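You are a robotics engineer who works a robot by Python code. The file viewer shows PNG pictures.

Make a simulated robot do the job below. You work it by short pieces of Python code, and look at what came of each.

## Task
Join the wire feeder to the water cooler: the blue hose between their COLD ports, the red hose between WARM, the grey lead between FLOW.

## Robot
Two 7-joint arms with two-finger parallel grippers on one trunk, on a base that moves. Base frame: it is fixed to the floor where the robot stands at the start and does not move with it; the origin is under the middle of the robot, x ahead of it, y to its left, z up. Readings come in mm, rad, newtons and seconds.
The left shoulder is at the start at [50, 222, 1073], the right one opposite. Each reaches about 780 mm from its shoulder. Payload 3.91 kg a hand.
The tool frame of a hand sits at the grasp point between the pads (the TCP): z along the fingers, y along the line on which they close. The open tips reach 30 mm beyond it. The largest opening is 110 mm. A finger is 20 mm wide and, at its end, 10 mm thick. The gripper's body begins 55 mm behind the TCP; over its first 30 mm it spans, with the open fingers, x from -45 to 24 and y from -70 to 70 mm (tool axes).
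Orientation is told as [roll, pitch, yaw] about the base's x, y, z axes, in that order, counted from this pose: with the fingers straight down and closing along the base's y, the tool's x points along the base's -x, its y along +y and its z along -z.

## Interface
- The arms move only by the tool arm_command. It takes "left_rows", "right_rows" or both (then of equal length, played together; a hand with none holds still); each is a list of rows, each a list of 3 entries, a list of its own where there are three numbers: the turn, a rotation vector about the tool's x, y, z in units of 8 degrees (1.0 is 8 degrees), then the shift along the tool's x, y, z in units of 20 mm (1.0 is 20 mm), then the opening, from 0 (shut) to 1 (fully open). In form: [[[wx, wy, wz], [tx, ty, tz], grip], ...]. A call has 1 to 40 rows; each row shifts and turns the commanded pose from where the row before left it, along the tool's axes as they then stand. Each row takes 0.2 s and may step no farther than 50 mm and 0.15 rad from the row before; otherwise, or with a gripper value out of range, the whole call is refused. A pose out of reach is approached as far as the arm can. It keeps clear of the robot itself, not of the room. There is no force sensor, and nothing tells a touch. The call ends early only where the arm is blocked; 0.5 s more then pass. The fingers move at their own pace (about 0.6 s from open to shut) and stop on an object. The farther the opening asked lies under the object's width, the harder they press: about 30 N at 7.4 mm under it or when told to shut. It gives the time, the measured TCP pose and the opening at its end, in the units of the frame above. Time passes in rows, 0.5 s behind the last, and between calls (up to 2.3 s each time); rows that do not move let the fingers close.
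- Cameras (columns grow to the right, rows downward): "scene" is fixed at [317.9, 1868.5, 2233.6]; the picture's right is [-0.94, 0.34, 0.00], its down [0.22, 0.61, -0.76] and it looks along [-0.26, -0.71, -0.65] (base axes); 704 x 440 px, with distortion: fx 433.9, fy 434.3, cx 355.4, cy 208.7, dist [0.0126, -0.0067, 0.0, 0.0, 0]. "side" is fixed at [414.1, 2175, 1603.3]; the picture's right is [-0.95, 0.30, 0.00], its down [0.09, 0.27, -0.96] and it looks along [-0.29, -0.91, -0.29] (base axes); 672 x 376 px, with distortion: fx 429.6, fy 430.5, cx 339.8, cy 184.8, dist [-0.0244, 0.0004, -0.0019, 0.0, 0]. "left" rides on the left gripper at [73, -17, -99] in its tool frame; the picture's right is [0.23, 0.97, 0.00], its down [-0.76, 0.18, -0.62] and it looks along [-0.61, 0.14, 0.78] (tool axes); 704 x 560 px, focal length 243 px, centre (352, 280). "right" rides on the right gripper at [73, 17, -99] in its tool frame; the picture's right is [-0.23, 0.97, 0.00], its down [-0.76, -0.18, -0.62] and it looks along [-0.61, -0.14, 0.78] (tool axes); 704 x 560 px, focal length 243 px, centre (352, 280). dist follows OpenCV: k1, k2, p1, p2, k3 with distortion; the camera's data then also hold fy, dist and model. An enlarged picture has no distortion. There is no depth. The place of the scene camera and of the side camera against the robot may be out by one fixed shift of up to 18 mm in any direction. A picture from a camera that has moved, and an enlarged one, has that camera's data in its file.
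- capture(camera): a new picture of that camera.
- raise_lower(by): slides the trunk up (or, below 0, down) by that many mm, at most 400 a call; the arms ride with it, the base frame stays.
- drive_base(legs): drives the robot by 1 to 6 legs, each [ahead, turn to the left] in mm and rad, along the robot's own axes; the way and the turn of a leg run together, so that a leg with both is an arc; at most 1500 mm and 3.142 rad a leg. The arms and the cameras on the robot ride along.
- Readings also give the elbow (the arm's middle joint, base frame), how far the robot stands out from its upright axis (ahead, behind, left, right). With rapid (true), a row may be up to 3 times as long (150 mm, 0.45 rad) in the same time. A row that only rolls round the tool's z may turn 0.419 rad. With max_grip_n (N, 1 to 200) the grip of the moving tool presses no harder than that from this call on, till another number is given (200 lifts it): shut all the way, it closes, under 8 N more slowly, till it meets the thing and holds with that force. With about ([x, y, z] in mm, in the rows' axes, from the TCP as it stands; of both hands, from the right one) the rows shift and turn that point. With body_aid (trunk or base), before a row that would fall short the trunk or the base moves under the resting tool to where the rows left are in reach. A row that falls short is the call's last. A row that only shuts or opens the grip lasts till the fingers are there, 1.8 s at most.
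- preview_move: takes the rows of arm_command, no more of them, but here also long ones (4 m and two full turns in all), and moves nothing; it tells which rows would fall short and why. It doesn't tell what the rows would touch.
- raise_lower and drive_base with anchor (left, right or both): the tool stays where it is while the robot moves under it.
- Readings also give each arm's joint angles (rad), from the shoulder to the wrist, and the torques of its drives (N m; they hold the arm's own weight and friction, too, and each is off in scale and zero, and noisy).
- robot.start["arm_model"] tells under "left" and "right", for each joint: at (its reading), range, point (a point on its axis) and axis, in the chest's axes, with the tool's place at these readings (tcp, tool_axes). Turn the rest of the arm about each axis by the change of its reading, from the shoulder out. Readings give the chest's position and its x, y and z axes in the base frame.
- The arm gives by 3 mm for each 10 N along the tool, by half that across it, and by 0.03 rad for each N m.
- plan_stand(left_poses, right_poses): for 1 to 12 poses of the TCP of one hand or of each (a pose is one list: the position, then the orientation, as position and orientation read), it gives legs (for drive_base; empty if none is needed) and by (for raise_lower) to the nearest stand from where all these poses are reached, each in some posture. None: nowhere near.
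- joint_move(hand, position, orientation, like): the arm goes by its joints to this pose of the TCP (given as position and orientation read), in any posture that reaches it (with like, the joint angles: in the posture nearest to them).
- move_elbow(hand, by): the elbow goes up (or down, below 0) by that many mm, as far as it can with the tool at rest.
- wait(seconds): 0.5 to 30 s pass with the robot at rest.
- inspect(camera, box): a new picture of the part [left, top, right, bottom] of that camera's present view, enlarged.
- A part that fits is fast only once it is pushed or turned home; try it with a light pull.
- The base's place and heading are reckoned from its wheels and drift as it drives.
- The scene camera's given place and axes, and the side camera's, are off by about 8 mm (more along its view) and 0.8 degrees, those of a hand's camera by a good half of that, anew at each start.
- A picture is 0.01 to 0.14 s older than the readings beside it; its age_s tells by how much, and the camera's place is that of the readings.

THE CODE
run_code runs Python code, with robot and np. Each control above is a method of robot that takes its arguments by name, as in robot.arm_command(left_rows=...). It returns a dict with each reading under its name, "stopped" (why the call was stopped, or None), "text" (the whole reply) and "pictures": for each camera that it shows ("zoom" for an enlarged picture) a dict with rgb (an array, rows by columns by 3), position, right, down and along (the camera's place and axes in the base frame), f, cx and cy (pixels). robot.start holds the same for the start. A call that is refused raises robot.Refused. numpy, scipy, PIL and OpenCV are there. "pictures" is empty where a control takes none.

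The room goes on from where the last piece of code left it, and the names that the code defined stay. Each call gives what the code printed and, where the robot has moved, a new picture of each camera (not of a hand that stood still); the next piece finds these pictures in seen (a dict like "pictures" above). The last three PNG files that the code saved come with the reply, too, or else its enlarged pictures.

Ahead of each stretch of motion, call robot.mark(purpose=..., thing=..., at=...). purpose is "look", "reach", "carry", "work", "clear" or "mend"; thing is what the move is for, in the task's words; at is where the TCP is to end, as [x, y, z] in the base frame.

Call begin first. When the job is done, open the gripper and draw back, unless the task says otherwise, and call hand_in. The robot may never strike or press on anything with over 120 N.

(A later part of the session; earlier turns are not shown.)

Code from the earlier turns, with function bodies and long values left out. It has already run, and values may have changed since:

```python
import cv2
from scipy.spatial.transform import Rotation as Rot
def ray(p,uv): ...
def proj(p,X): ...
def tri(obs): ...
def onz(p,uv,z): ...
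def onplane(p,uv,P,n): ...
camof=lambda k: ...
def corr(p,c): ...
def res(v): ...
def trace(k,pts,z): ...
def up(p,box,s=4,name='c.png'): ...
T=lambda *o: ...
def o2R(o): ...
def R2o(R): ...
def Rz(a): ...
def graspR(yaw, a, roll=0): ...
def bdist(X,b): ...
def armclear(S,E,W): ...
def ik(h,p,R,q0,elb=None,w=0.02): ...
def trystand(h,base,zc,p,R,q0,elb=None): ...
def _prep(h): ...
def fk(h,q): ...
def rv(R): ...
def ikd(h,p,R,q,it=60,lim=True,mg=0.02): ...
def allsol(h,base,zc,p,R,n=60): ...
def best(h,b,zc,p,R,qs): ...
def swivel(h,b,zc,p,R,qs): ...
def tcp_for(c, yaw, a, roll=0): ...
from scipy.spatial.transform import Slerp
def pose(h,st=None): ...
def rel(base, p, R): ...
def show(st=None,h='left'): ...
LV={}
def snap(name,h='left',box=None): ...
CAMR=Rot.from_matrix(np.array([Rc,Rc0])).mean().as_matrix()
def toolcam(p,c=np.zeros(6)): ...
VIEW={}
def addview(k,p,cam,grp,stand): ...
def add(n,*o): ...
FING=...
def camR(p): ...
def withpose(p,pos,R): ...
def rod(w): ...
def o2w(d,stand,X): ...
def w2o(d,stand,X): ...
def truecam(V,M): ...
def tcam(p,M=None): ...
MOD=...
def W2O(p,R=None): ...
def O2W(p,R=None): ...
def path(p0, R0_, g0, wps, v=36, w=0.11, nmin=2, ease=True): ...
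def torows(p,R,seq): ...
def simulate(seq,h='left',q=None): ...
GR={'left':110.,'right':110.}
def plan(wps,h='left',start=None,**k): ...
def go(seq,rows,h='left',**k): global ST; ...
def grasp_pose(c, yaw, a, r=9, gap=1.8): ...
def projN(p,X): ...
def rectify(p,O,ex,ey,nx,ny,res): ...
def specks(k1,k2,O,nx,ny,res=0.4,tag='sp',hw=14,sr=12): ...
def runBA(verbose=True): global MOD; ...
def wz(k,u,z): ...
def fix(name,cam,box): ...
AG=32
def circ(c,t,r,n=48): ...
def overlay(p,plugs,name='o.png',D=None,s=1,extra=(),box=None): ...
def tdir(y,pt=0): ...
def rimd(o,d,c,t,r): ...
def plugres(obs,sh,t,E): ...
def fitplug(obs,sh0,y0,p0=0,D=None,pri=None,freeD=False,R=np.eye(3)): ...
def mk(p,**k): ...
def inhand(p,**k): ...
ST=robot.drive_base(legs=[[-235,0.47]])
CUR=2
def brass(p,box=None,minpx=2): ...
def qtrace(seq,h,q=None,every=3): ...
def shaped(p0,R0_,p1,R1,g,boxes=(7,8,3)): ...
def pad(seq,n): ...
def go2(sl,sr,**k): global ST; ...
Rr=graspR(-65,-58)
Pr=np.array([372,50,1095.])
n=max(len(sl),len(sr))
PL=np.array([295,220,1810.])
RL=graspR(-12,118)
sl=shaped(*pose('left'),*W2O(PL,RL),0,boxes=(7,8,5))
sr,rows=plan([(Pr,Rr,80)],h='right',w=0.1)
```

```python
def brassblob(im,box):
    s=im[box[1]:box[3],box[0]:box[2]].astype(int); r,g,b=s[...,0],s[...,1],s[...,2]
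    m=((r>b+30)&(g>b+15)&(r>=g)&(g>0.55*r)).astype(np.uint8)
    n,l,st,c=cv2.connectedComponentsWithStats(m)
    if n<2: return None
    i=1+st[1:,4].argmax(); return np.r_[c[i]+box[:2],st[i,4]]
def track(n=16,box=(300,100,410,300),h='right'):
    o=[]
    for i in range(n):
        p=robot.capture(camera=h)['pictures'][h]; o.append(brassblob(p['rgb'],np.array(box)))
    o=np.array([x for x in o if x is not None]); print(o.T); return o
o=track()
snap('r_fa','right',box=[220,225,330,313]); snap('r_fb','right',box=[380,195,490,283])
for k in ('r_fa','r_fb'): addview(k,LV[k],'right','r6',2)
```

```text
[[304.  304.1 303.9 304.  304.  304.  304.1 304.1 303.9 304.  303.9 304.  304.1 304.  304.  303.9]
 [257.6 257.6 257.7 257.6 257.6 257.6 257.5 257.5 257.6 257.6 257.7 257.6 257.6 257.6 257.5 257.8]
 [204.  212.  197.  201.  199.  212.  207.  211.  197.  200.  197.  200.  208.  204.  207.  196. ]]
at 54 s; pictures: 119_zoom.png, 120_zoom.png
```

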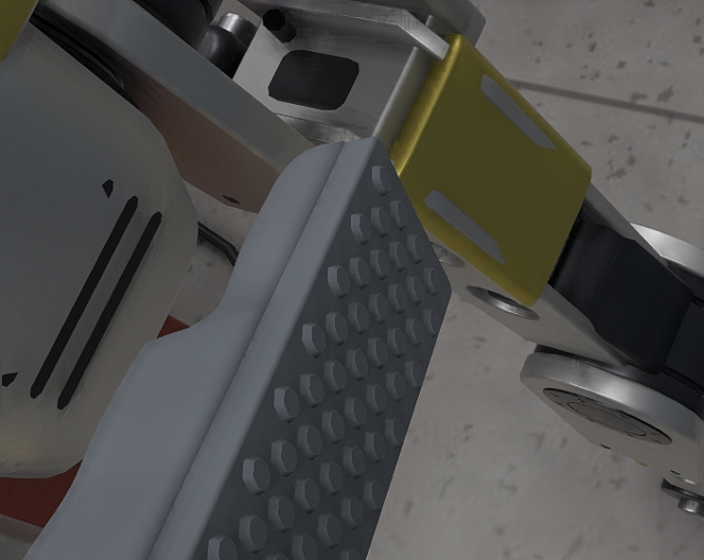

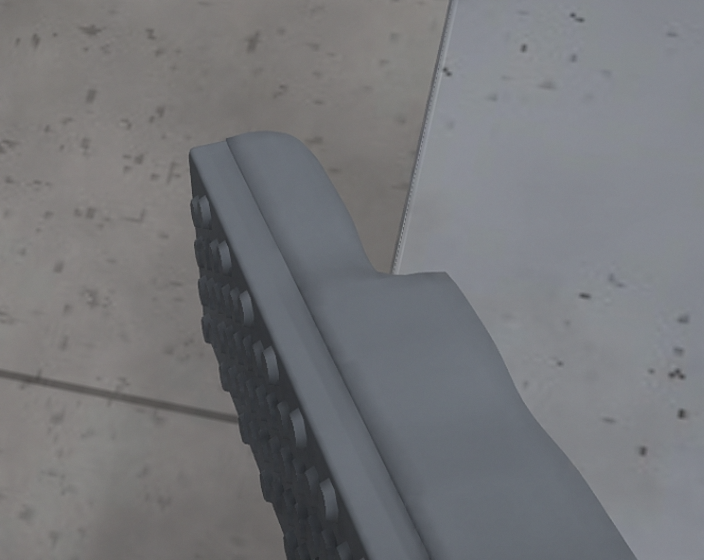

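```python
o=track(box=(290,140,400,225))
CAMTS={'left':np.array([73,-17,-99.]),'right':np.array([73,17,-99.])}
Rs=[o2R(robot.start['right_orientation']).T@camR(robot.start['pictures']['right'])]+[LV[k]['R'].T@camR(LV[k]) for k in ('r_fa','r_h5')]
print(np.round(Rs,4).tolist(),CAMR.round(4).tolist())
def nominal(sg):
    al=np.array([-0.6076,sg*0.1418,0.7815]); al/=np.linalg.norm(al); rt=np.array([sg*0.2272,0.9738,0]); rt-=al*(rt@al); rt/=np.linalg.norm(rt); return np.array([rt,np.cross(al,rt),al]).T
CAMRS={'left':CAMR,'right':nominal(-1)}
def tcam(p,M=None):
    h=p.get('hand','left'); c=(M or MOD)['cam'][h]; R=CAMRS[h]
    return withpose(p,CAMTS[h]+R@c[:3],R@rod(c[3:]))
def snap(name,h='left',box=None,grp=None):
    r=robot.capture(camera=h) if box is None else robot.inspect(camera=h,box=box)
    p=dict(list(r['pictures'].values())[0]); p['tcp'],p['R']=pose(h); p['w']=ST[h+'_width']; p['hand']=h; LV[name]=p
    addview(name,p,h,grp or h[0]+str(ST['t']),CUR); return p
for k in ('r_fa','r_fb','r_h5'): LV[k]['hand']='right'
FING+=[('r_fa',[10,-40,30],(376,137)),('r_fa',[-10,-40,30],(452,290)),('r_fb',[10,40,30],(190,151))]
print([proj(tcam(LV[k]),F)-u for k,F,u in FING[-3:]])
runBA(False)
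```

```text
[[318.6 318.7 318.7 318.7 318.8 318.7 318.8 318.6 318.8 318.6 318.7 318.7 318.7 318.7 318.7 318.8]
 [198.  198.1 198.1 198.  198.1 198.3 198.1 198.  198.  198.  198.  198.1 198.1 198.  198.1 198.1]
 [114.  112.  113.  113.  106.  102.  111.  114.  118.  114.  116.  112.  116.  113.  101.  111. ]]
[[[-0.2255, -0.7605, -0.6089], [0.9743, -0.1761, -0.1408], [-0.0003, -0.6249, 0.7807]], [[-0.2275, -0.7634, -0.6047], [0.9738, -0.1759, -0.1442], [0.0037, -0.6216, 0.7833]], [[-0.2287, -0.7606, -0.6075], [0.9735, -0.1776, -0.1441], [0.0017, -0.6244, 0.7811]]] [[0.2266, -0.7612, -0.6077], [0.974, 0.1765, 0.1421], [-0.0009, -0.6241, 0.7814]]
[array([9.3, 2.7]), array([10. ,  9.4]), array([0.2, 4.5])]
cost 26.2 ex [ -5.7   4.   -5.2 848.1  -0.4   0.3  -0. ]
scene [-8.9  1.5 -6.5] [-0.1, 0.2, 0.25]
side [-5.   9.1 -5.9] [0.3, -0.17, -0.21]
left [ 1.7 -3.3 -4.2] [-0.17, 0.91, 0.2]
right [ 3.1 -0.8 -3.9] [0.1, 0.32, 0.11]
stand 1 [6.7 2.2] 0.12
grp {'a': ([0.4, 0.1, -0.8], [0.0, -0.7, -0.0]), 'b': ([-0.4, -0.1, 0.4], [-0.3, 0.4, 0.2]), 'left0': ([0.0, -0.1, 0.1], [0.7, 0.0, -0.4]), 'left1': ([0.1, -0.1, 0.1], [-0.2, -0.7, 0.4]), 'right0': ([-0.3, 0.1, 0.0], [0.1, 0.4, -0.0]), 'right1': ([0.1, 0.0, 0.1], [0.1, -0.3, 0.0])}
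Cftl [ 536.3  131.9 1105.2] [('sc_c', [1.4, 3.9])]
fingers [[4.0, -3.5], [3.3, 3.6], [-0.3, -3.1], [-3.5, 1.9], [-3.4, -3.5], [2.5, -4.7], [3.9, 3.1], [-4.4, -3.6]]
at 54 s; pictures: none, as the robot has not moved
```

```python
snap('r_p1','right',box=[260,130,370,218])
s1=fix('sc_p1','scene',[175,135,292,208]); s2=fix('sd_p1','side',[180,130,292,193])
```

```text
at 54 s; pictures: 137_zoom.png, 138_zoom.png, 139_zoom.png
```

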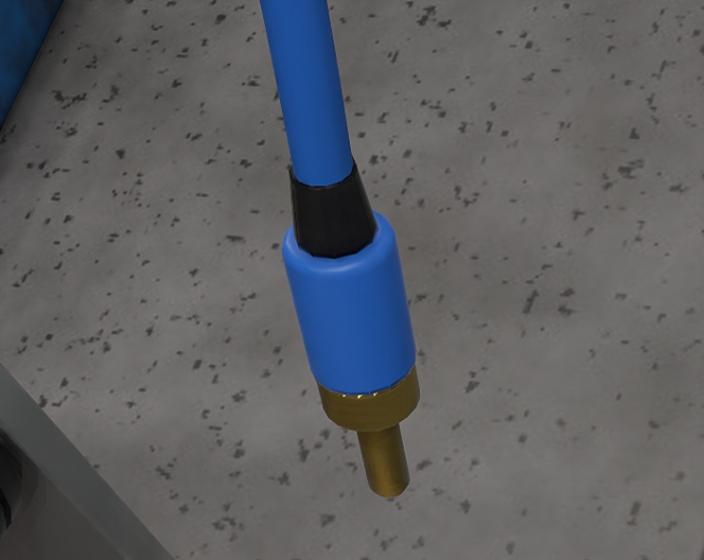

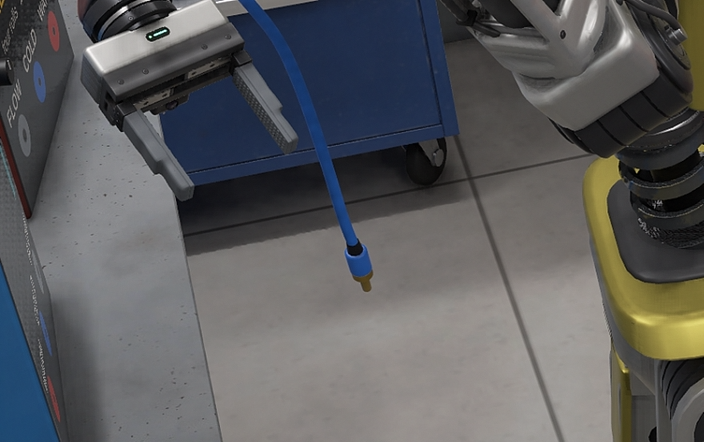

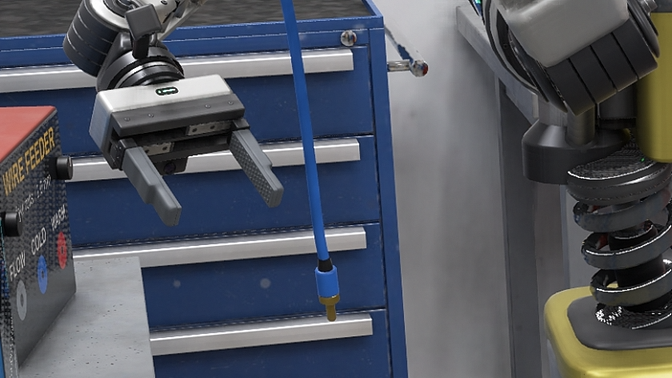

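```python
pr,Rr_=O2W(*pose('right'))
tips=[pr+Rr_@[0,s*45,30] for s in (1,-1)]
for s,us in ((s1,((186,195),(290,147))),(s2,((173,220),(275,201)))): print([np.round(u-proj(s,X),1) for X,u in zip(tips,us)])
def shiftcam(s,du): q=dict(s); q['cx']+=du[0]; q['cy']+=du[1]; return q
s1c=shiftcam(s1,np.mean([u-proj(s1,X) for X,u in zip(tips,((186,195),(290,147)))],0)); s2c=shiftcam(s2,np.mean([u-proj(s2,X) for X,u in zip(tips,((173,220),(275,201)))],0))
pc=truecam(VIEW['r_p1'],MOD)
o=mk(pc,s_col=[(287,275),(307,355),(398,250),(413,345)],f_col=[(365,394),(335,392),(395,384)],s_ring=[(322,402),(419,388)],f_ring=[(355,430),(335,424),(408,417)],s_nip=[(360,445),(367,480),(402,440),(408,475)],f_nip=[(390,498)],r_boot=[(325,186),(293,178),(354,170)],f_boot=[(333,259),(299,243),(374,232)])
Rd=Rot.from_euler('y',90,degrees=True).as_matrix()
X0_=tri([(pc,(371,402)),(s1c,(363,276)),(s2c,(329,300))]); print(X0_)
sh,t,_=fitplug(o,X0_[0],0,0,R=Rd); print(t.round(3).tolist())
o2=o+[(s1c,'F','nip',(367,290)),(s2c,'F','nip',(332,320)),(s1c,'R','boot',(353,243)),(s2c,'R','boot',(324,259))]
sh,t,_=fitplug(o2,X0_[0],0,0,R=Rd); print(t.round(3).tolist())
overlay(pc,[(sh,t)],'a.png',None,2,box=(220,120,520,540))
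```

```text
[array([-3.7,  6.2]), array([-3.1,  4.1])]
[array([-4.2,  6.6]), array([-3.8,  6. ])]
(array([ 282. ,  151.3, 1017.7]), [1.3, 1.3, 1.6])
shoulder [ 280.8  154.1 1013.9] tip [279.8 149.6 996.2] yaw,pitch [-14.4  -3.3] res [ 0.1  0.   0.  -0.2 -0.1 -0.1 -0.1 -0.   0.   0.   0.2  0.2 -0.   0.1  0.2  0.  -0.  -0.  -0.   0.1  0.7 -0.3 -0.2] 
[-0.057, -0.248, -0.967]
shoulder [ 282.5  152.1 1017.2] tip [281.3 147.8 999.4] yaw,pitch [-13.6  -3.7] res [-0.3 -0.3  0.1 -0.2 -0.1 -0.1 -0.  -0.3  0.1  0.   0.1  0.4 -0.3 -0.1  0.3  0.1  0.1  0.3 -0.   0.4  0.9 -0.3  0.1 -0.8  0.6 -0.8 -2.   0.3 -0.7
  0.1  1.  -1.5 -0.8  0.3 -1. ] 
[-0.065, -0.235, -0.97]
at 54 s; pictures: a.png
```

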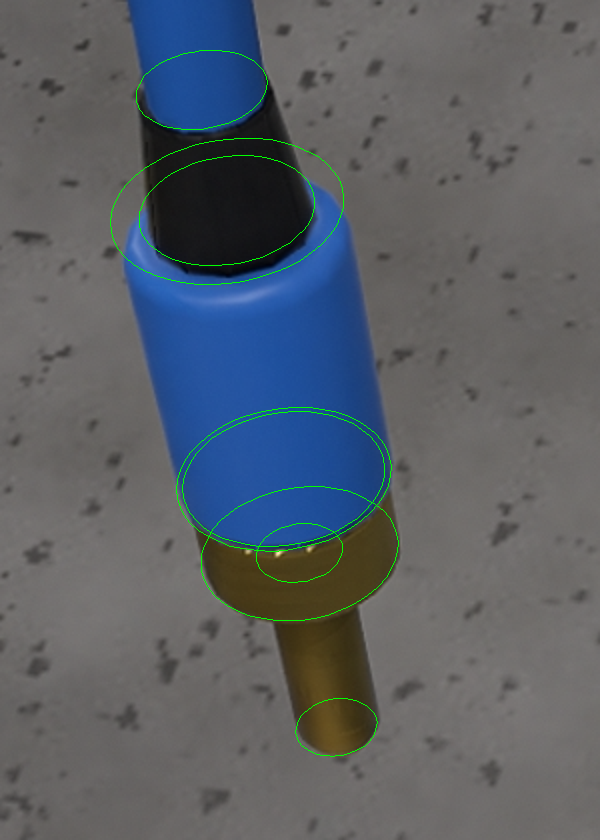

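```python
def airgrasp(sh,t,phi,a=None,inh=(32.5,0,-20.5)):
    h=tdir(phi); zG=-(h-t*(h@t)); zG/=np.linalg.norm(zG); G=np.array([t,np.cross(zG,t),zG]).T
    return sh-G@np.array(inh), G@graspR(0,a or AG)
shp=np.array([281.8,153,1016.]); tp=np.array([-0.06,-0.24,-0.969]); tp/=np.linalg.norm(tp)
pg,Rg=airgrasp(shp,tp,120); print(pg,Rg[:,2].round(2).tolist())
robot.mark(purpose='reach',thing='loose plug of the blue hose',at=W2O(pg).tolist())
seq,rows=plan([(pg-28*Rg[:,2],Rg,50)],h='right',v=28); qtrace(seq,'right')
go(seq,rows,h='right')
snap('r_p2','right',box=[290,170,400,258])
```

```text
[ 294.4  143.6 1051.1] [-0.47, 0.58, -0.66]
0 0.2 [1.62, 0.7, -1.78, 1.92, -0.63, 0.88, -1.3] elbow [ 298.  -340.7 1250.5] wrist [ 428.7  -88.8 1197.2] 109
3 0.0 [1.69, 0.47, -1.87, 1.93, -0.69, 0.82, -1.09] elbow [ 334.1 -283.6 1270.8] wrist [ 406.5  -14.  1196.9] 125
5 0.2 [1.72, 0.37, -1.89, 1.91, -0.69, 0.8, -1.01] elbow [ 345.8 -255.2 1277.9] wrist [ 397.1   16.7 1195.4] 131
t 55.5 stopped None | pos [308.8, 125.3, 1068.9] ori [-0.26, 0.82, -1.239] w 50.5 | q [1.71, 0.375, -1.885, 1.906, -0.689, 0.812, -1.023] elbow [346.0, -255.6, 1275.1] | base [30.2, 76.1, -0.059] chest [32.2, 75.0, 1243.0]
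   err [ 1.2 -2.  -0.7] [0.003, 0.002, -0.0] world [ 308.8  125.3 1068.9]
at 56 s; pictures: scene, right, side, 141_zoom.png
```

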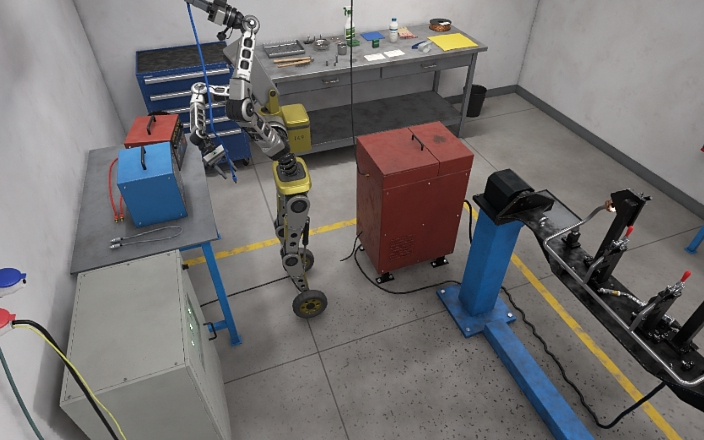

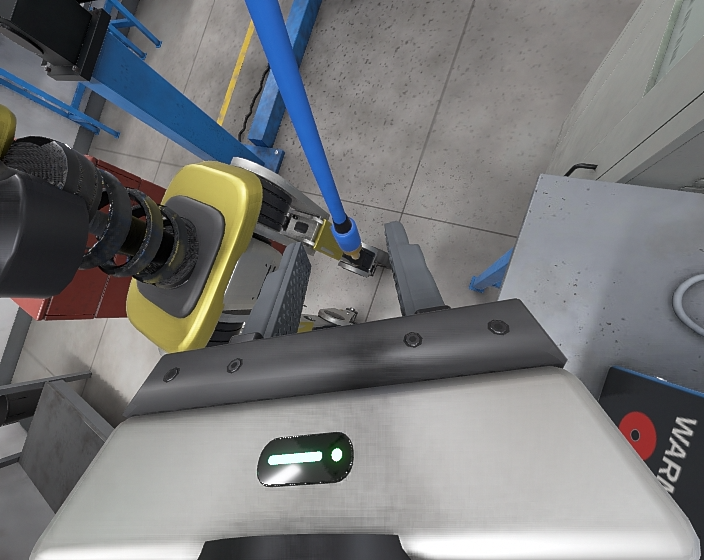

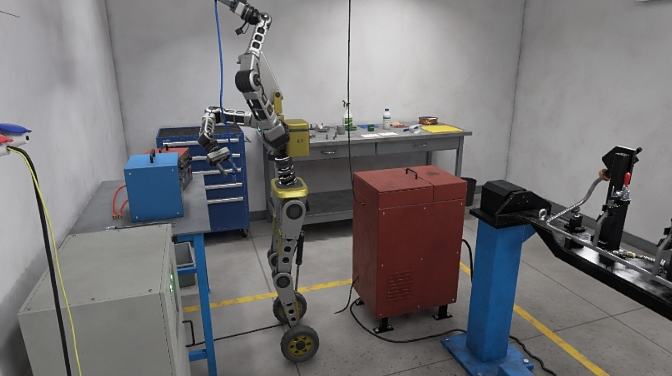

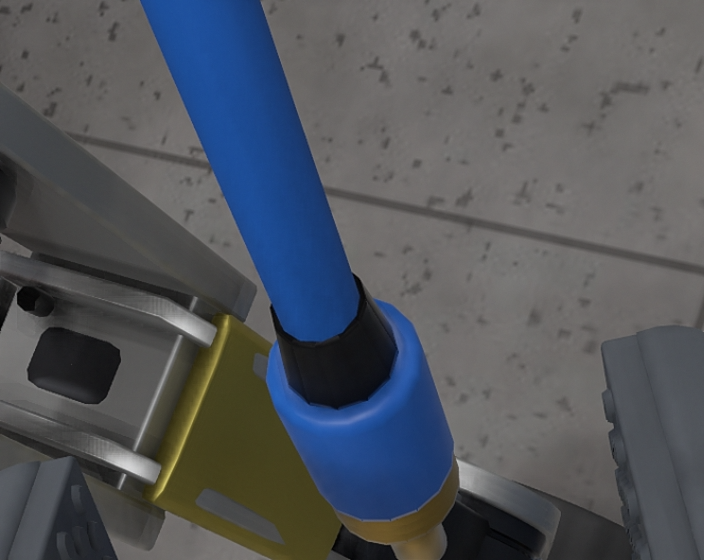

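```python
pc2=truecam(VIEW['r_p2'],MOD)
ob=mk(pc2,s_col=[(285,435),(320,490),(432,370),(450,430)],f_col=[(385,519),(350,517),(430,500)],f_ring=[(370,541),(440,522),(457,490)],r_boot=[(315,342),(279,320),(353,318),(358,285)],f_boot=[(338,408),(290,385),(388,372)])
sh,t,_=fitplug(ob,shp,-14,-3,R=Rd); print(t.round(3).tolist())
sh,t,_=fitplug(o+ob,shp,-14,-3,R=Rd); print(t.round(3).tolist())
overlay(pc2,[(sh,t)],'a.png',None,2,box=(220,220,520,560))
pg2,Rg2=airgrasp(sh,t,120); print(pg2-pg,rv(Rg2@Rg.T).round(3).tolist())
```

```text
shoulder [ 283.3  149.6 1014.3] tip [282.3 145.  996.6] yaw,pitch [-14.3  -3.1] res [ 0.5 -0.1  0.2  0.  -0.2  0.1  0.   0.   0.  -0.1  0.1 -0.5 -0.1 -0.2  0.3 -0.3 -0.2] 
[-0.054, -0.246, -0.968]
shoulder [ 285.6  149.  1021.7] tip [ 284.   145.1 1003.9] yaw,pitch [-12.4  -4.9] res [ 0.  -0.1 -0.7 -0.8 -0.4 -0.2 -0.5 -0.2 -0.4 -0.2  0.  -0.1 -0.1  0.  -0.1 -0.2 -0.   0.3  0.4 -0.1  0.7 -0.  -0.5 -0.2 -0.7  0.1 -0.   0.   0.
  0.4  0.2  0.6  0.3  0.  -0.9  0.  -0.1  0.3 -0.7 -0. ] 
[-0.086, -0.214, -0.973]
[ 4.6 -5.   5.1] [0.026, 0.025, -0.006]
at 56 s; pictures: a.png
```

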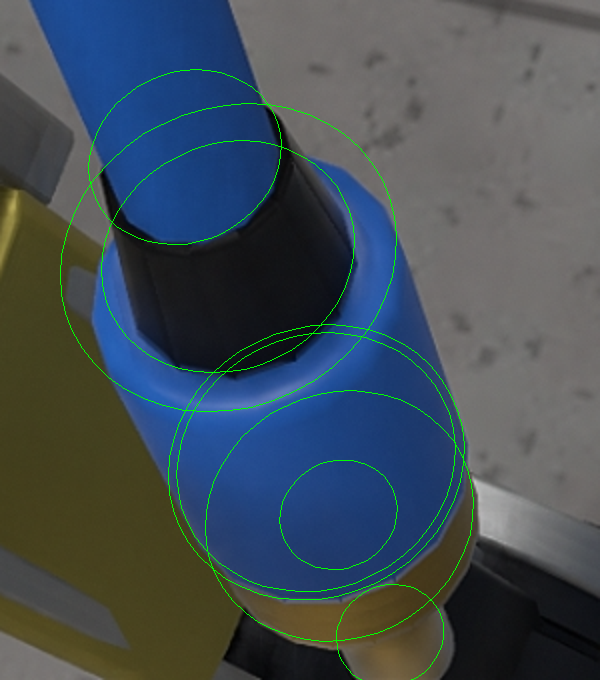

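```python
def handcam(k):
    # the camera's pose from the hand's own reading, in the world
    p=LV[k]; tc=tcam(p); P_,R_=O2W(p['tcp'],p['R']); return withpose(tc,P_+R_@tc['position'],R_@camR(tc))
hc=handcam('r_p2'); print(hc['position']-pc2['position'])
sh,t,_=fitplug([(hc,)+x[1:] for x in ob],shp,-14,-3,R=Rd)
pg2,Rg2=airgrasp(sh,t,120); print(pg2-pg,rv(Rg2@Rg.T).round(3).tolist())
robot.mark(purpose='reach',thing='loose plug of the blue hose',at=W2O(pg2).tolist())
seq,rows=plan([(pg2,Rg2,32)],h='right',v=14); seq+=[(seq[-1][0],seq[-1][1],0)]; rows=torows(*pose('right'),seq)
go(seq,rows,h='right',max_grip_n=200)
snap('r_p3','right',box=[300,200,410,288])
```

```text
[-0.4 -0.3 -0.9]
shoulder [ 282.9  149.3 1013.4] tip [281.9 144.8 995.7] yaw,pitch [-14.3  -3.1] res [ 0.5 -0.1  0.2  0.  -0.2  0.1  0.   0.   0.  -0.1  0.1 -0.4 -0.1 -0.2  0.3 -0.3 -0.2] 
[ 0.9 -3.4 -2.5] [-0.006, -0.006, 0.001]
t 57.3 stopped None | pos [294.2, 140.1, 1048.7] ori [-0.258, 0.808, -1.237] w 15.7 | q [1.689, 0.314, -1.922, 1.918, -0.737, 0.733, -0.984] elbow [355.1, -237.0, 1272.2] | base [30.2, 76.1, -0.059] chest [32.2, 74.9, 1243.0]
   err [-1.1 -0.1  0.1] [-0.002, 0.003, -0.001] world [ 294.2  140.1 1048.7]
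at 57 s; pictures: scene, right, side, 144_zoom.png
```

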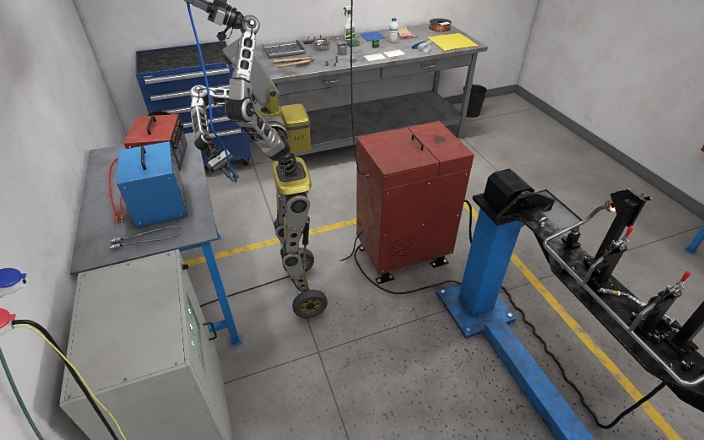

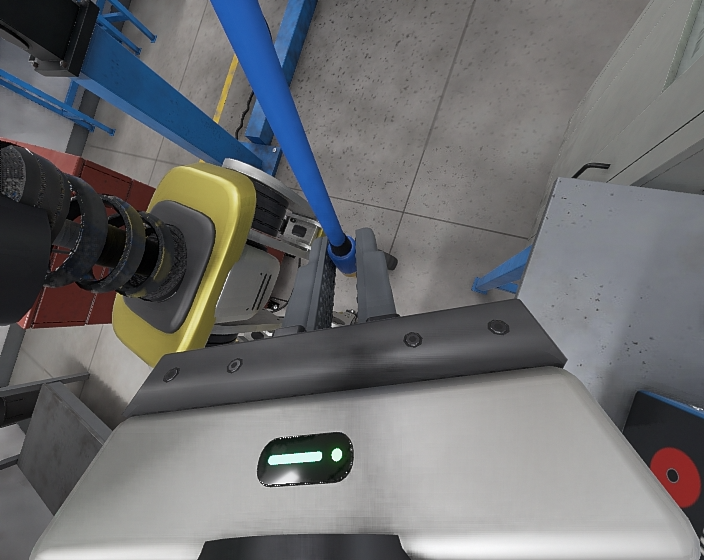

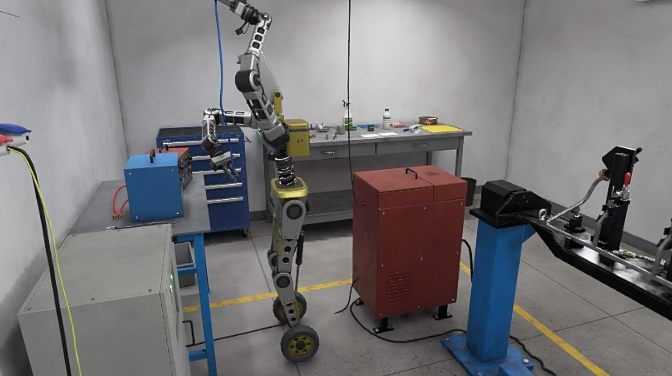

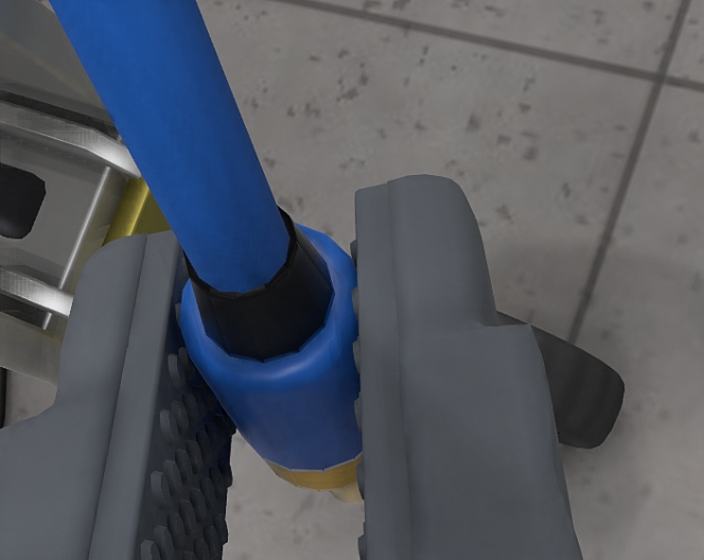

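```python
tcg,o3,Rg=inhand(LV['r_p3'],s_col=[(205,378),(235,425)],f_col=[(305,471),(270,461),(345,465)],f_ring=[(320,490),(285,481),(350,486)],f_nip=[(350,504),(334,497)],r_boot=[(238,296),(195,276),(280,272),(294,232)],f_boot=[(262,360),(210,335),(320,333),(333,290)])
shR,tR,_=fitplug(o3,[32,0,-21],0,0,pri=lambda sh,t,y,p:[(sh[1]-21*t[1])/0.5])
overlay(tcg,[(shR,tR)],'a.png',None,2,box=(150,180,450,540))
```

```text
shoulder [ 32.7  -0.5 -19.2] tip [ 51.   -0.7 -19.2] yaw,pitch [-0.5 -0.2] res [ 0.   0.1 -0.1 -0.1  0.1 -0.   0.1  0.1 -0.1  0.   0.1 -0.  -0.1 -0.   0.  -0.3  0.1 -0.3]
at 57 s; pictures: a.png
```

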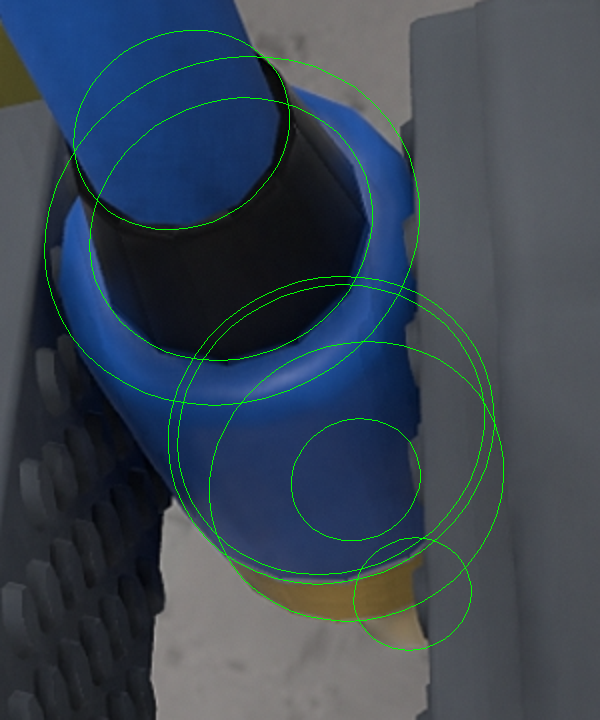

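```python
G0=graspR(0,AG)
INH={'left':(np.array([31.8,-0.1,-21.2]),tdir(0,2.0)),'right':(shR,tR)}
def portn(a):
    d=MOD['X'][a+'flow']-MOD['X'][a+'warm']; n=np.array([d[1],-d[0],0]); n/=np.linalg.norm(n); return n*np.sign(n[0])
def inspose(h,port,n,dsh,roll=0):
    # TCP pose that puts the plug's shoulder dsh before the port along n
    sh,t=INH[h]; yaw=np.arctan2(n[1],n[0]); Rp=Rz(yaw)@Rot.from_euler('x',np.radians(roll)).as_matrix()
    ax=np.cross(t,[1,0,0]); G=Rp@rod(ax)
    return np.array(port)-n*dsh-G@sh, G@G0
def plugw(h,p,R):
    G=R@G0.T; sh,t=INH[h]; return p+G@sh,G@t,G[:,2]
def hosecheck(sl,sr,L=820):
    n=max(len(sl),len(sr)); sl=pad(sl,n); sr=pad(sr,n); tw=[]; ds=[]
    for a,b in zip(sl,sr):
        s1_,t1,u1=plugw('left',a[0],a[1]); s2_,t2,u2=plugw('right',b[0],b[1]); A_=s1_-40*t1; B_=s2_-40*t2; d=np.linalg.norm(A_-B_)
        k=max(80,(L-d)*0.9+60); u=np.linspace(0,1,60)[:,None]; C=(1-u)**3*A_+3*u*(1-u)**2*(A_-k*t1)+3*u*u*(1-u)*(B_-k*t2)+u**3*B_
        T_=np.diff(C,axis=0); T_/=np.linalg.norm(T_,axis=1)[:,None]; v=u1.copy()
        for x in T_: v=v-x*(v@x); v/=np.linalg.norm(v)
        tw.append(np.arctan2(np.cross(v,u2)@t2,v@u2)); ds.append(round(d))
    tw=np.degrees(np.unwrap(tw)); print('dist',ds); print('twist change',np.round(tw-tw[0]).tolist())
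nC,nF=portn('C'),portn('F'); print(nC.round(3).tolist(),nF.round(3).tolist())
pl,Rl=inspose('left',MOD['X']['Ccold']+[0,0,6],nC,75); pr,Rr=inspose('right',MOD['X']['Fcold']+[0,0,6],nF,75)
print(pl,pr)
sl,_=plan([(np.array([380,190,1400.]),graspR(-8,80),0),(pl+[-15,25,90],graspR(0,38),0),(pl,Rl,0)],h='left',v=40)
sr,_=plan([(np.array([350,-130,1040.]),Slerp([0,1],Rot.from_matrix([pose('right')[1],Rr]))(0.5).as_matrix(),0),(pr,Rr,0)],h='right',v=26,w=0.08)
print(len(sl),len(sr)); qtrace(sl,'left',every=4); qtrace(sr,'right',every=4); hosecheck(sl,sr)
```

```text
[1.0, 0.02, -0.0] [0.981, -0.194, 0.0]
[431.4  -7.  935.4] [ 417.7 -380.6  932.4]
26 24
0 0.0 [2.62, 0.46, -0.83, 1.42, 0.82, -1.47, 0.69] elbow [ 226.5  405.2 1486.6] wrist [ 128.   252.4 1710.8] 439
4 0.0 [2.4, 0.64, -0.82, 1.91, 0.95, -1.72, 0.93] elbow [ 261.9  449.  1435.6] wrist [ 149.5  246.5 1607.8] 434
8 0.0 [2.18, 0.73, -0.85, 2.28, 1.06, -1.87, 1.2] elbow [ 288.6  469.4 1386.9] wrist [ 175.6  231.3 1504.4] 423
12 8.5 [1.93, 0.67, -0.97, 2.49, 1.05, -1.99, 1.46] elbow [ 329.3  451.4 1339.6] wrist [ 206.6  201.1 1414.8] 388
13 14.0 [1.92, 0.62, -1.08, 2.49, 1.04, -1.99, 1.55] elbow [ 338.4  438.5 1337.4] wrist [ 217.1  183.1 1395.9] 369
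14 14.4 [1.9, 0.56, -1.19, 2.49, 1.02, -1.99, 1.66] elbow [ 348.7  422.2 1333.7] wrist [ 225.5  164.  1372.1] 347
15 9.6 [1.85, 0.5, -1.29, 2.49, 0.97, -1.99, 1.75] elbow [ 360.5  403.5 1323.9] wrist [ 230.9  146.4 1344.6] 322
16 0.0 [1.8, 0.44, -1.39, 2.49, 0.92, -1.98, 1.84] elbow [ 370.9  386.2 1309.6] wrist [ 233.7  132.3 1316. ] 297
20 0.0 [1.54, 0.18, -1.64, 2.17, 0.8, -1.85, 1.95] elbow [ 393.   309.3 1233.6] wrist [ 276.8   45.4 1219.1] 196
24 0.0 [1.31, 0.06, -1.78, 1.76, 0.75, -1.57, 1.88] elbow [ 381.7  274.  1162.3] wrist [ 330.8   -5.5 1110.9] 140
25 0.2 [1.29, 0.05, -1.79, 1.72, 0.75, -1.54, 1.87] elbow [ 379.6  271.1 1155.9] wrist [ 336.2   -8.8 1099.8] 137
0 0.1 [1.7, 0.33, -1.93, 1.93, -0.75, 0.75, -0.99] elbow [ 349.6 -246.  1274.3] wrist [ 384.    24.3 1178.7] 134
4 0.0 [1.86, 0.54, -2.02, 2.06, -0.89, 0.9, -1.12] elbow [ 316.6 -302.1 1309.9] wrist [ 384.1  -41.5 1205.7] 149
8 0.0 [2.0, 0.76, -2.14, 2.17, -1.11, 1.04, -1.3] elbow [ 267.7 -355.2 1328.5] wrist [ 375.4 -108.9 1223.1] 167
12 0.0 [2.12, 1.01, -2.27, 2.23, -1.39, 1.14, -1.52] elbow [ 207.7 -401.8 1322.2] wrist [ 360.2 -176.2 1226. ] 184
16 0.0 [2.16, 1.27, -2.41, 2.23, -1.77, 1.13, -1.81] elbow [ 144.  -435.3 1286.3] wrist [ 342.5 -246.3 1195.3] 204
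20 0.0 [2.09, 1.48, -2.52, 2.1, -2.14, 0.89, -2.09] elbow [  92.4 -447.2 1247.8] wrist [ 325.5 -320.6 1133.6] 195
23 0.0 [1.99, 1.51, -2.55, 1.96, -2.31, 0.65, -2.15] elbow [  84.7 -447.7 1239.8] wrist [ 318.  -361.7 1093. ] 182
dist [738, 712, 678, 645, 615, 586, 560, 536, 514, 495, 479, 465, 454, 443, 433, 423, 414, 406, 399, 394, 392, 393, 392, 385, 376, 372]
twist change [0.0, -1.0, -1.0, -0.0, 1.0, 5.0, 10.0, 18.0, 29.0, 42.0, 56.0, 69.0, 80.0, 90.0, 98.0, 104.0, 108.0, 111.0, 113.0, 114.0, 115.0, 115.0, 117.0, 123.0, 130.0, 133.0]
at 57 s; pictures: none, as the robot has not moved
```

```python
sl,_=plan([(np.array([440,170,1480.]),graspR(-12,82),0),(np.array([450,60,1150.]),graspR(-5,45),0),(pl,Rl,0)],h='left',v=40)
print(len(sl),len(sr)); qtrace(sl,'left',every=3); hosecheck(sl,sr)
n=max(len(sl),len(sr))
r=robot.preview_move(left_rows=torows(*pose('left'),pad(sl,n)),right_rows=torows(*pose('right'),pad(sr,n))); print(r['text'])
```

```text
26 24
0 0.0 [2.62, 0.46, -0.84, 1.4, 0.82, -1.45, 0.68] elbow [ 227.8  404.  1486.4] wrist [ 132.4  252.4 1712.8] 438
3 0.0 [2.42, 0.57, -0.85, 1.69, 0.88, -1.56, 0.81] elbow [ 265.4  431.6 1445.6] wrist [ 181.   246.5 1650.4] 432
6 0.0 [2.22, 0.64, -0.89, 1.92, 0.93, -1.63, 0.95] elbow [ 293.9  448.  1403.4] wrist [ 226.9  231.9 1582.7] 420
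9 0.0 [2.06, 0.67, -0.95, 2.11, 0.98, -1.7, 1.1] elbow [ 314.3  453.2 1367.8] wrist [ 254.5  211.6 1514. ] 405
12 0.0 [1.93, 0.61, -1.06, 2.24, 0.99, -1.81, 1.32] elbow [ 338.7  435.2 1341.3] wrist [ 268.   175.2 1444.7] 369
15 0.0 [1.77, 0.47, -1.23, 2.26, 0.94, -1.86, 1.52] elbow [ 369.   395.  1304.6] wrist [ 287.9  126.  1370.9] 297
18 0.0 [1.59, 0.32, -1.41, 2.16, 0.87, -1.83, 1.64] elbow [ 387.5  352.3 1252.6] wrist [ 313.4   76.1 1292.2] 223
21 0.0 [1.4, 0.2, -1.58, 1.99, 0.75, -1.74, 1.75] elbow [ 388.6  315.3 1193.8] wrist [ 328.    33.2 1199.7] 164
24 0.0 [1.23, 0.08, -1.69, 1.76, 0.68, -1.61, 1.8] elbow [ 375.   280.2 1140.5] wrist [ 335.5   -4.3 1111.3] 140
25 0.2 [1.21, 0.06, -1.71, 1.72, 0.67, -1.6, 1.8] elbow [ 372.3  275.5 1133.9] wrist [ 336.2   -8.9 1099.9] 140
dist [740, 717, 687, 659, 632, 607, 582, 559, 536, 514, 493, 473, 454, 438, 424, 412, 403, 397, 394, 393, 394, 397, 396, 387, 377, 372]
twist change [0.0, -1.0, -1.0, -0.0, 1.0, 4.0, 9.0, 15.0, 24.0, 34.0, 46.0, 59.0, 72.0, 82.0, 91.0, 98.0, 102.0, 106.0, 108.0, 110.0, 111.0, 113.0, 116.0, 123.0, 130.0, 133.0]
every row is in reach
at 57 s; pictures: scene, side
```

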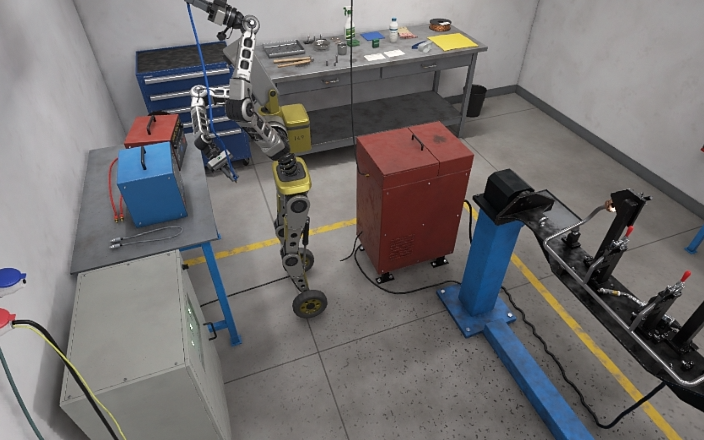

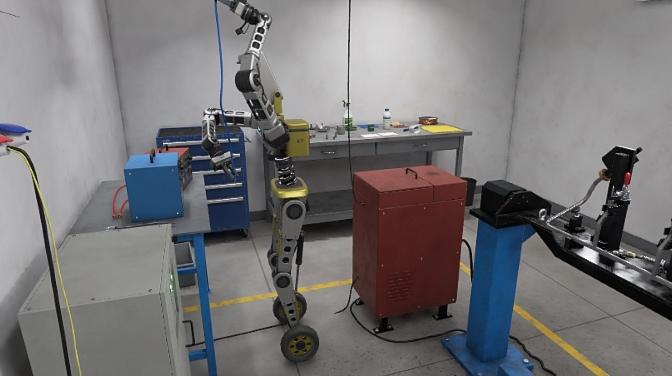

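```python
robot.mark(purpose='carry',thing='blue hose to the COLD ports',at=W2O(pl).tolist())
n=max(len(sl),len(sr)); SL=pad(sl,n); SR=pad(sr,n)
go2(SL[:16],SR[:16])
s1=fix('sc_x','scene',[120,40,340,240]); s2=fix('sd_x','side',[120,30,340,240])
```

```text
t 61.0 stopped None | pos [447.2, 102.1, 1272.6] ori [-0.026, -1.022, -0.111] w 15.4 | q [1.901, 0.49, -1.349, 2.26, 1.005, -1.766, 1.595] elbow [355.8, 403.0, 1333.5] | base [30.3, 76.1, -0.059] chest [32.3, 75.0, 1243.0]
   err [-1.3 -1.6  0.7] [-0.004, 0.001, -0.001] world [ 447.2  102.1 1272.6]
t 61.0 stopped None | pos [375.5, -222.6, 1017.9] ori [0.085, -0.117, -0.484] w 15.7 | q [1.967, 1.255, -2.164, 2.236, -1.712, 1.222, -1.738] elbow [158.3, -431.1, 1274.2] | base [30.3, 76.1, -0.059] chest [32.3, 75.0, 1243.0]
   err [ 2.   1.9 -0.4] [-0.0, -0.004, 0.001] world [ 375.5 -222.6 1017.9]
at 61 s; pictures: scene, right, left, side, 149_zoom.png, 150_zoom.png
```

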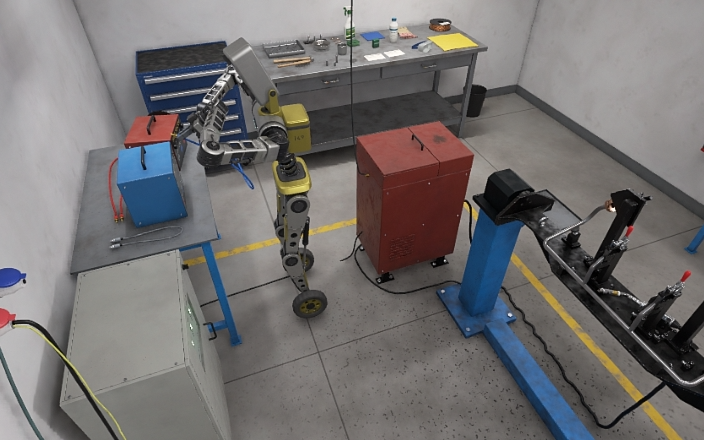

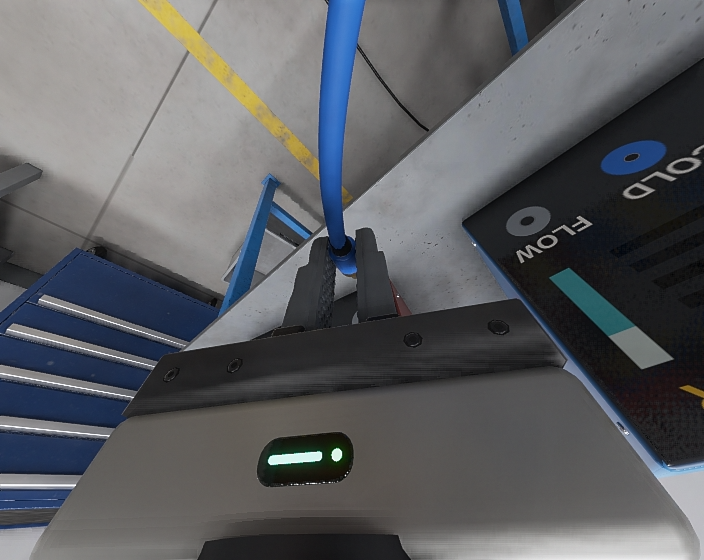

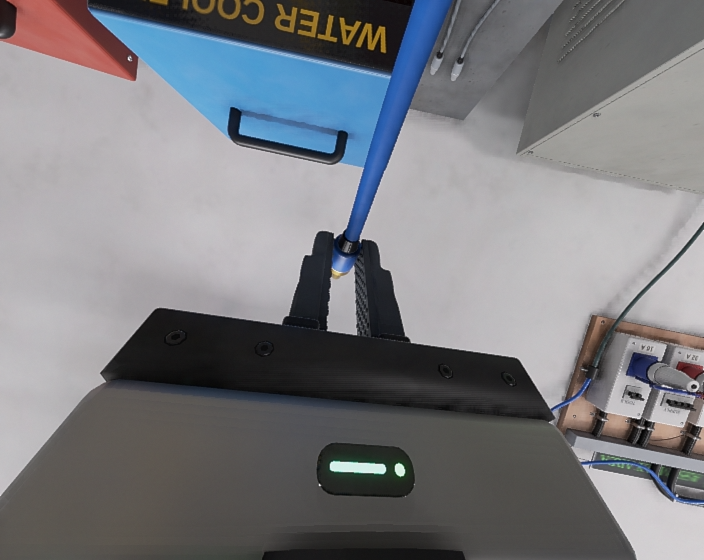

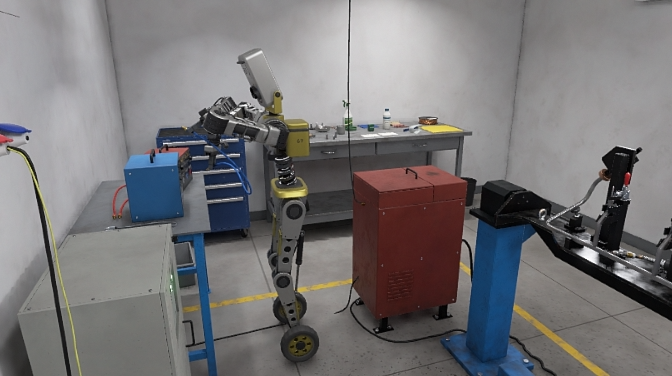

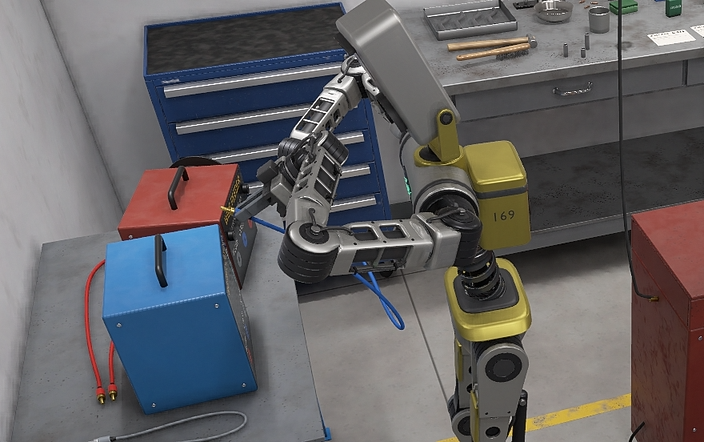

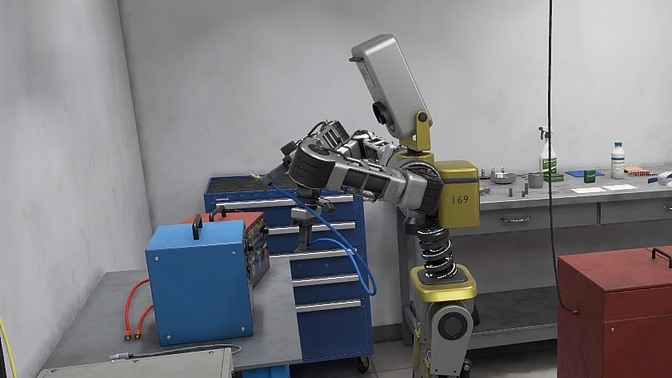

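```python
snap('r_q1','right',box=[490,110,690,270])
go2(SL[16:],SR[16:])
snap('l_q2','left'); snap('r_q2','right')
snap('l_q2z','left',box=[280,200,420,312]); snap('r_q2z','right',box=[280,200,420,312])
```

```text
t 63.4 stopped None | pos [430.7, -4.8, 935.4] ori [0.004, -0.522, 0.017] w 15.4 | q [1.3, 0.042, -1.796, 1.721, 0.757, -1.532, 1.869] elbow [379.8, 271.0, 1161.8] | base [30.2, 76.1, -0.059] chest [32.2, 74.9, 1243.0]
   err [-0.7  2.2  0. ] [0.003, 0.002, -0.001] world [430.7  -4.8 935.4]
t 63.4 stopped None | pos [416.8, -380.5, 932.0] ori [-0.003, -0.558, -0.187] w 15.7 | q [1.751, 1.527, -2.292, 1.955, -2.302, 0.663, -2.185] elbow [79.9, -447.1, 1233.3] | base [30.2, 76.1, -0.059] chest [32.2, 74.9, 1243.0]
   err [-0.9  0.1 -0.4] [-0.002, 0.005, -0.001] world [ 416.8 -380.5  932. ]
at 64 s; pictures: scene, right, left, side, 152_zoom.png, 156_zoom.png, 157_zoom.png
```

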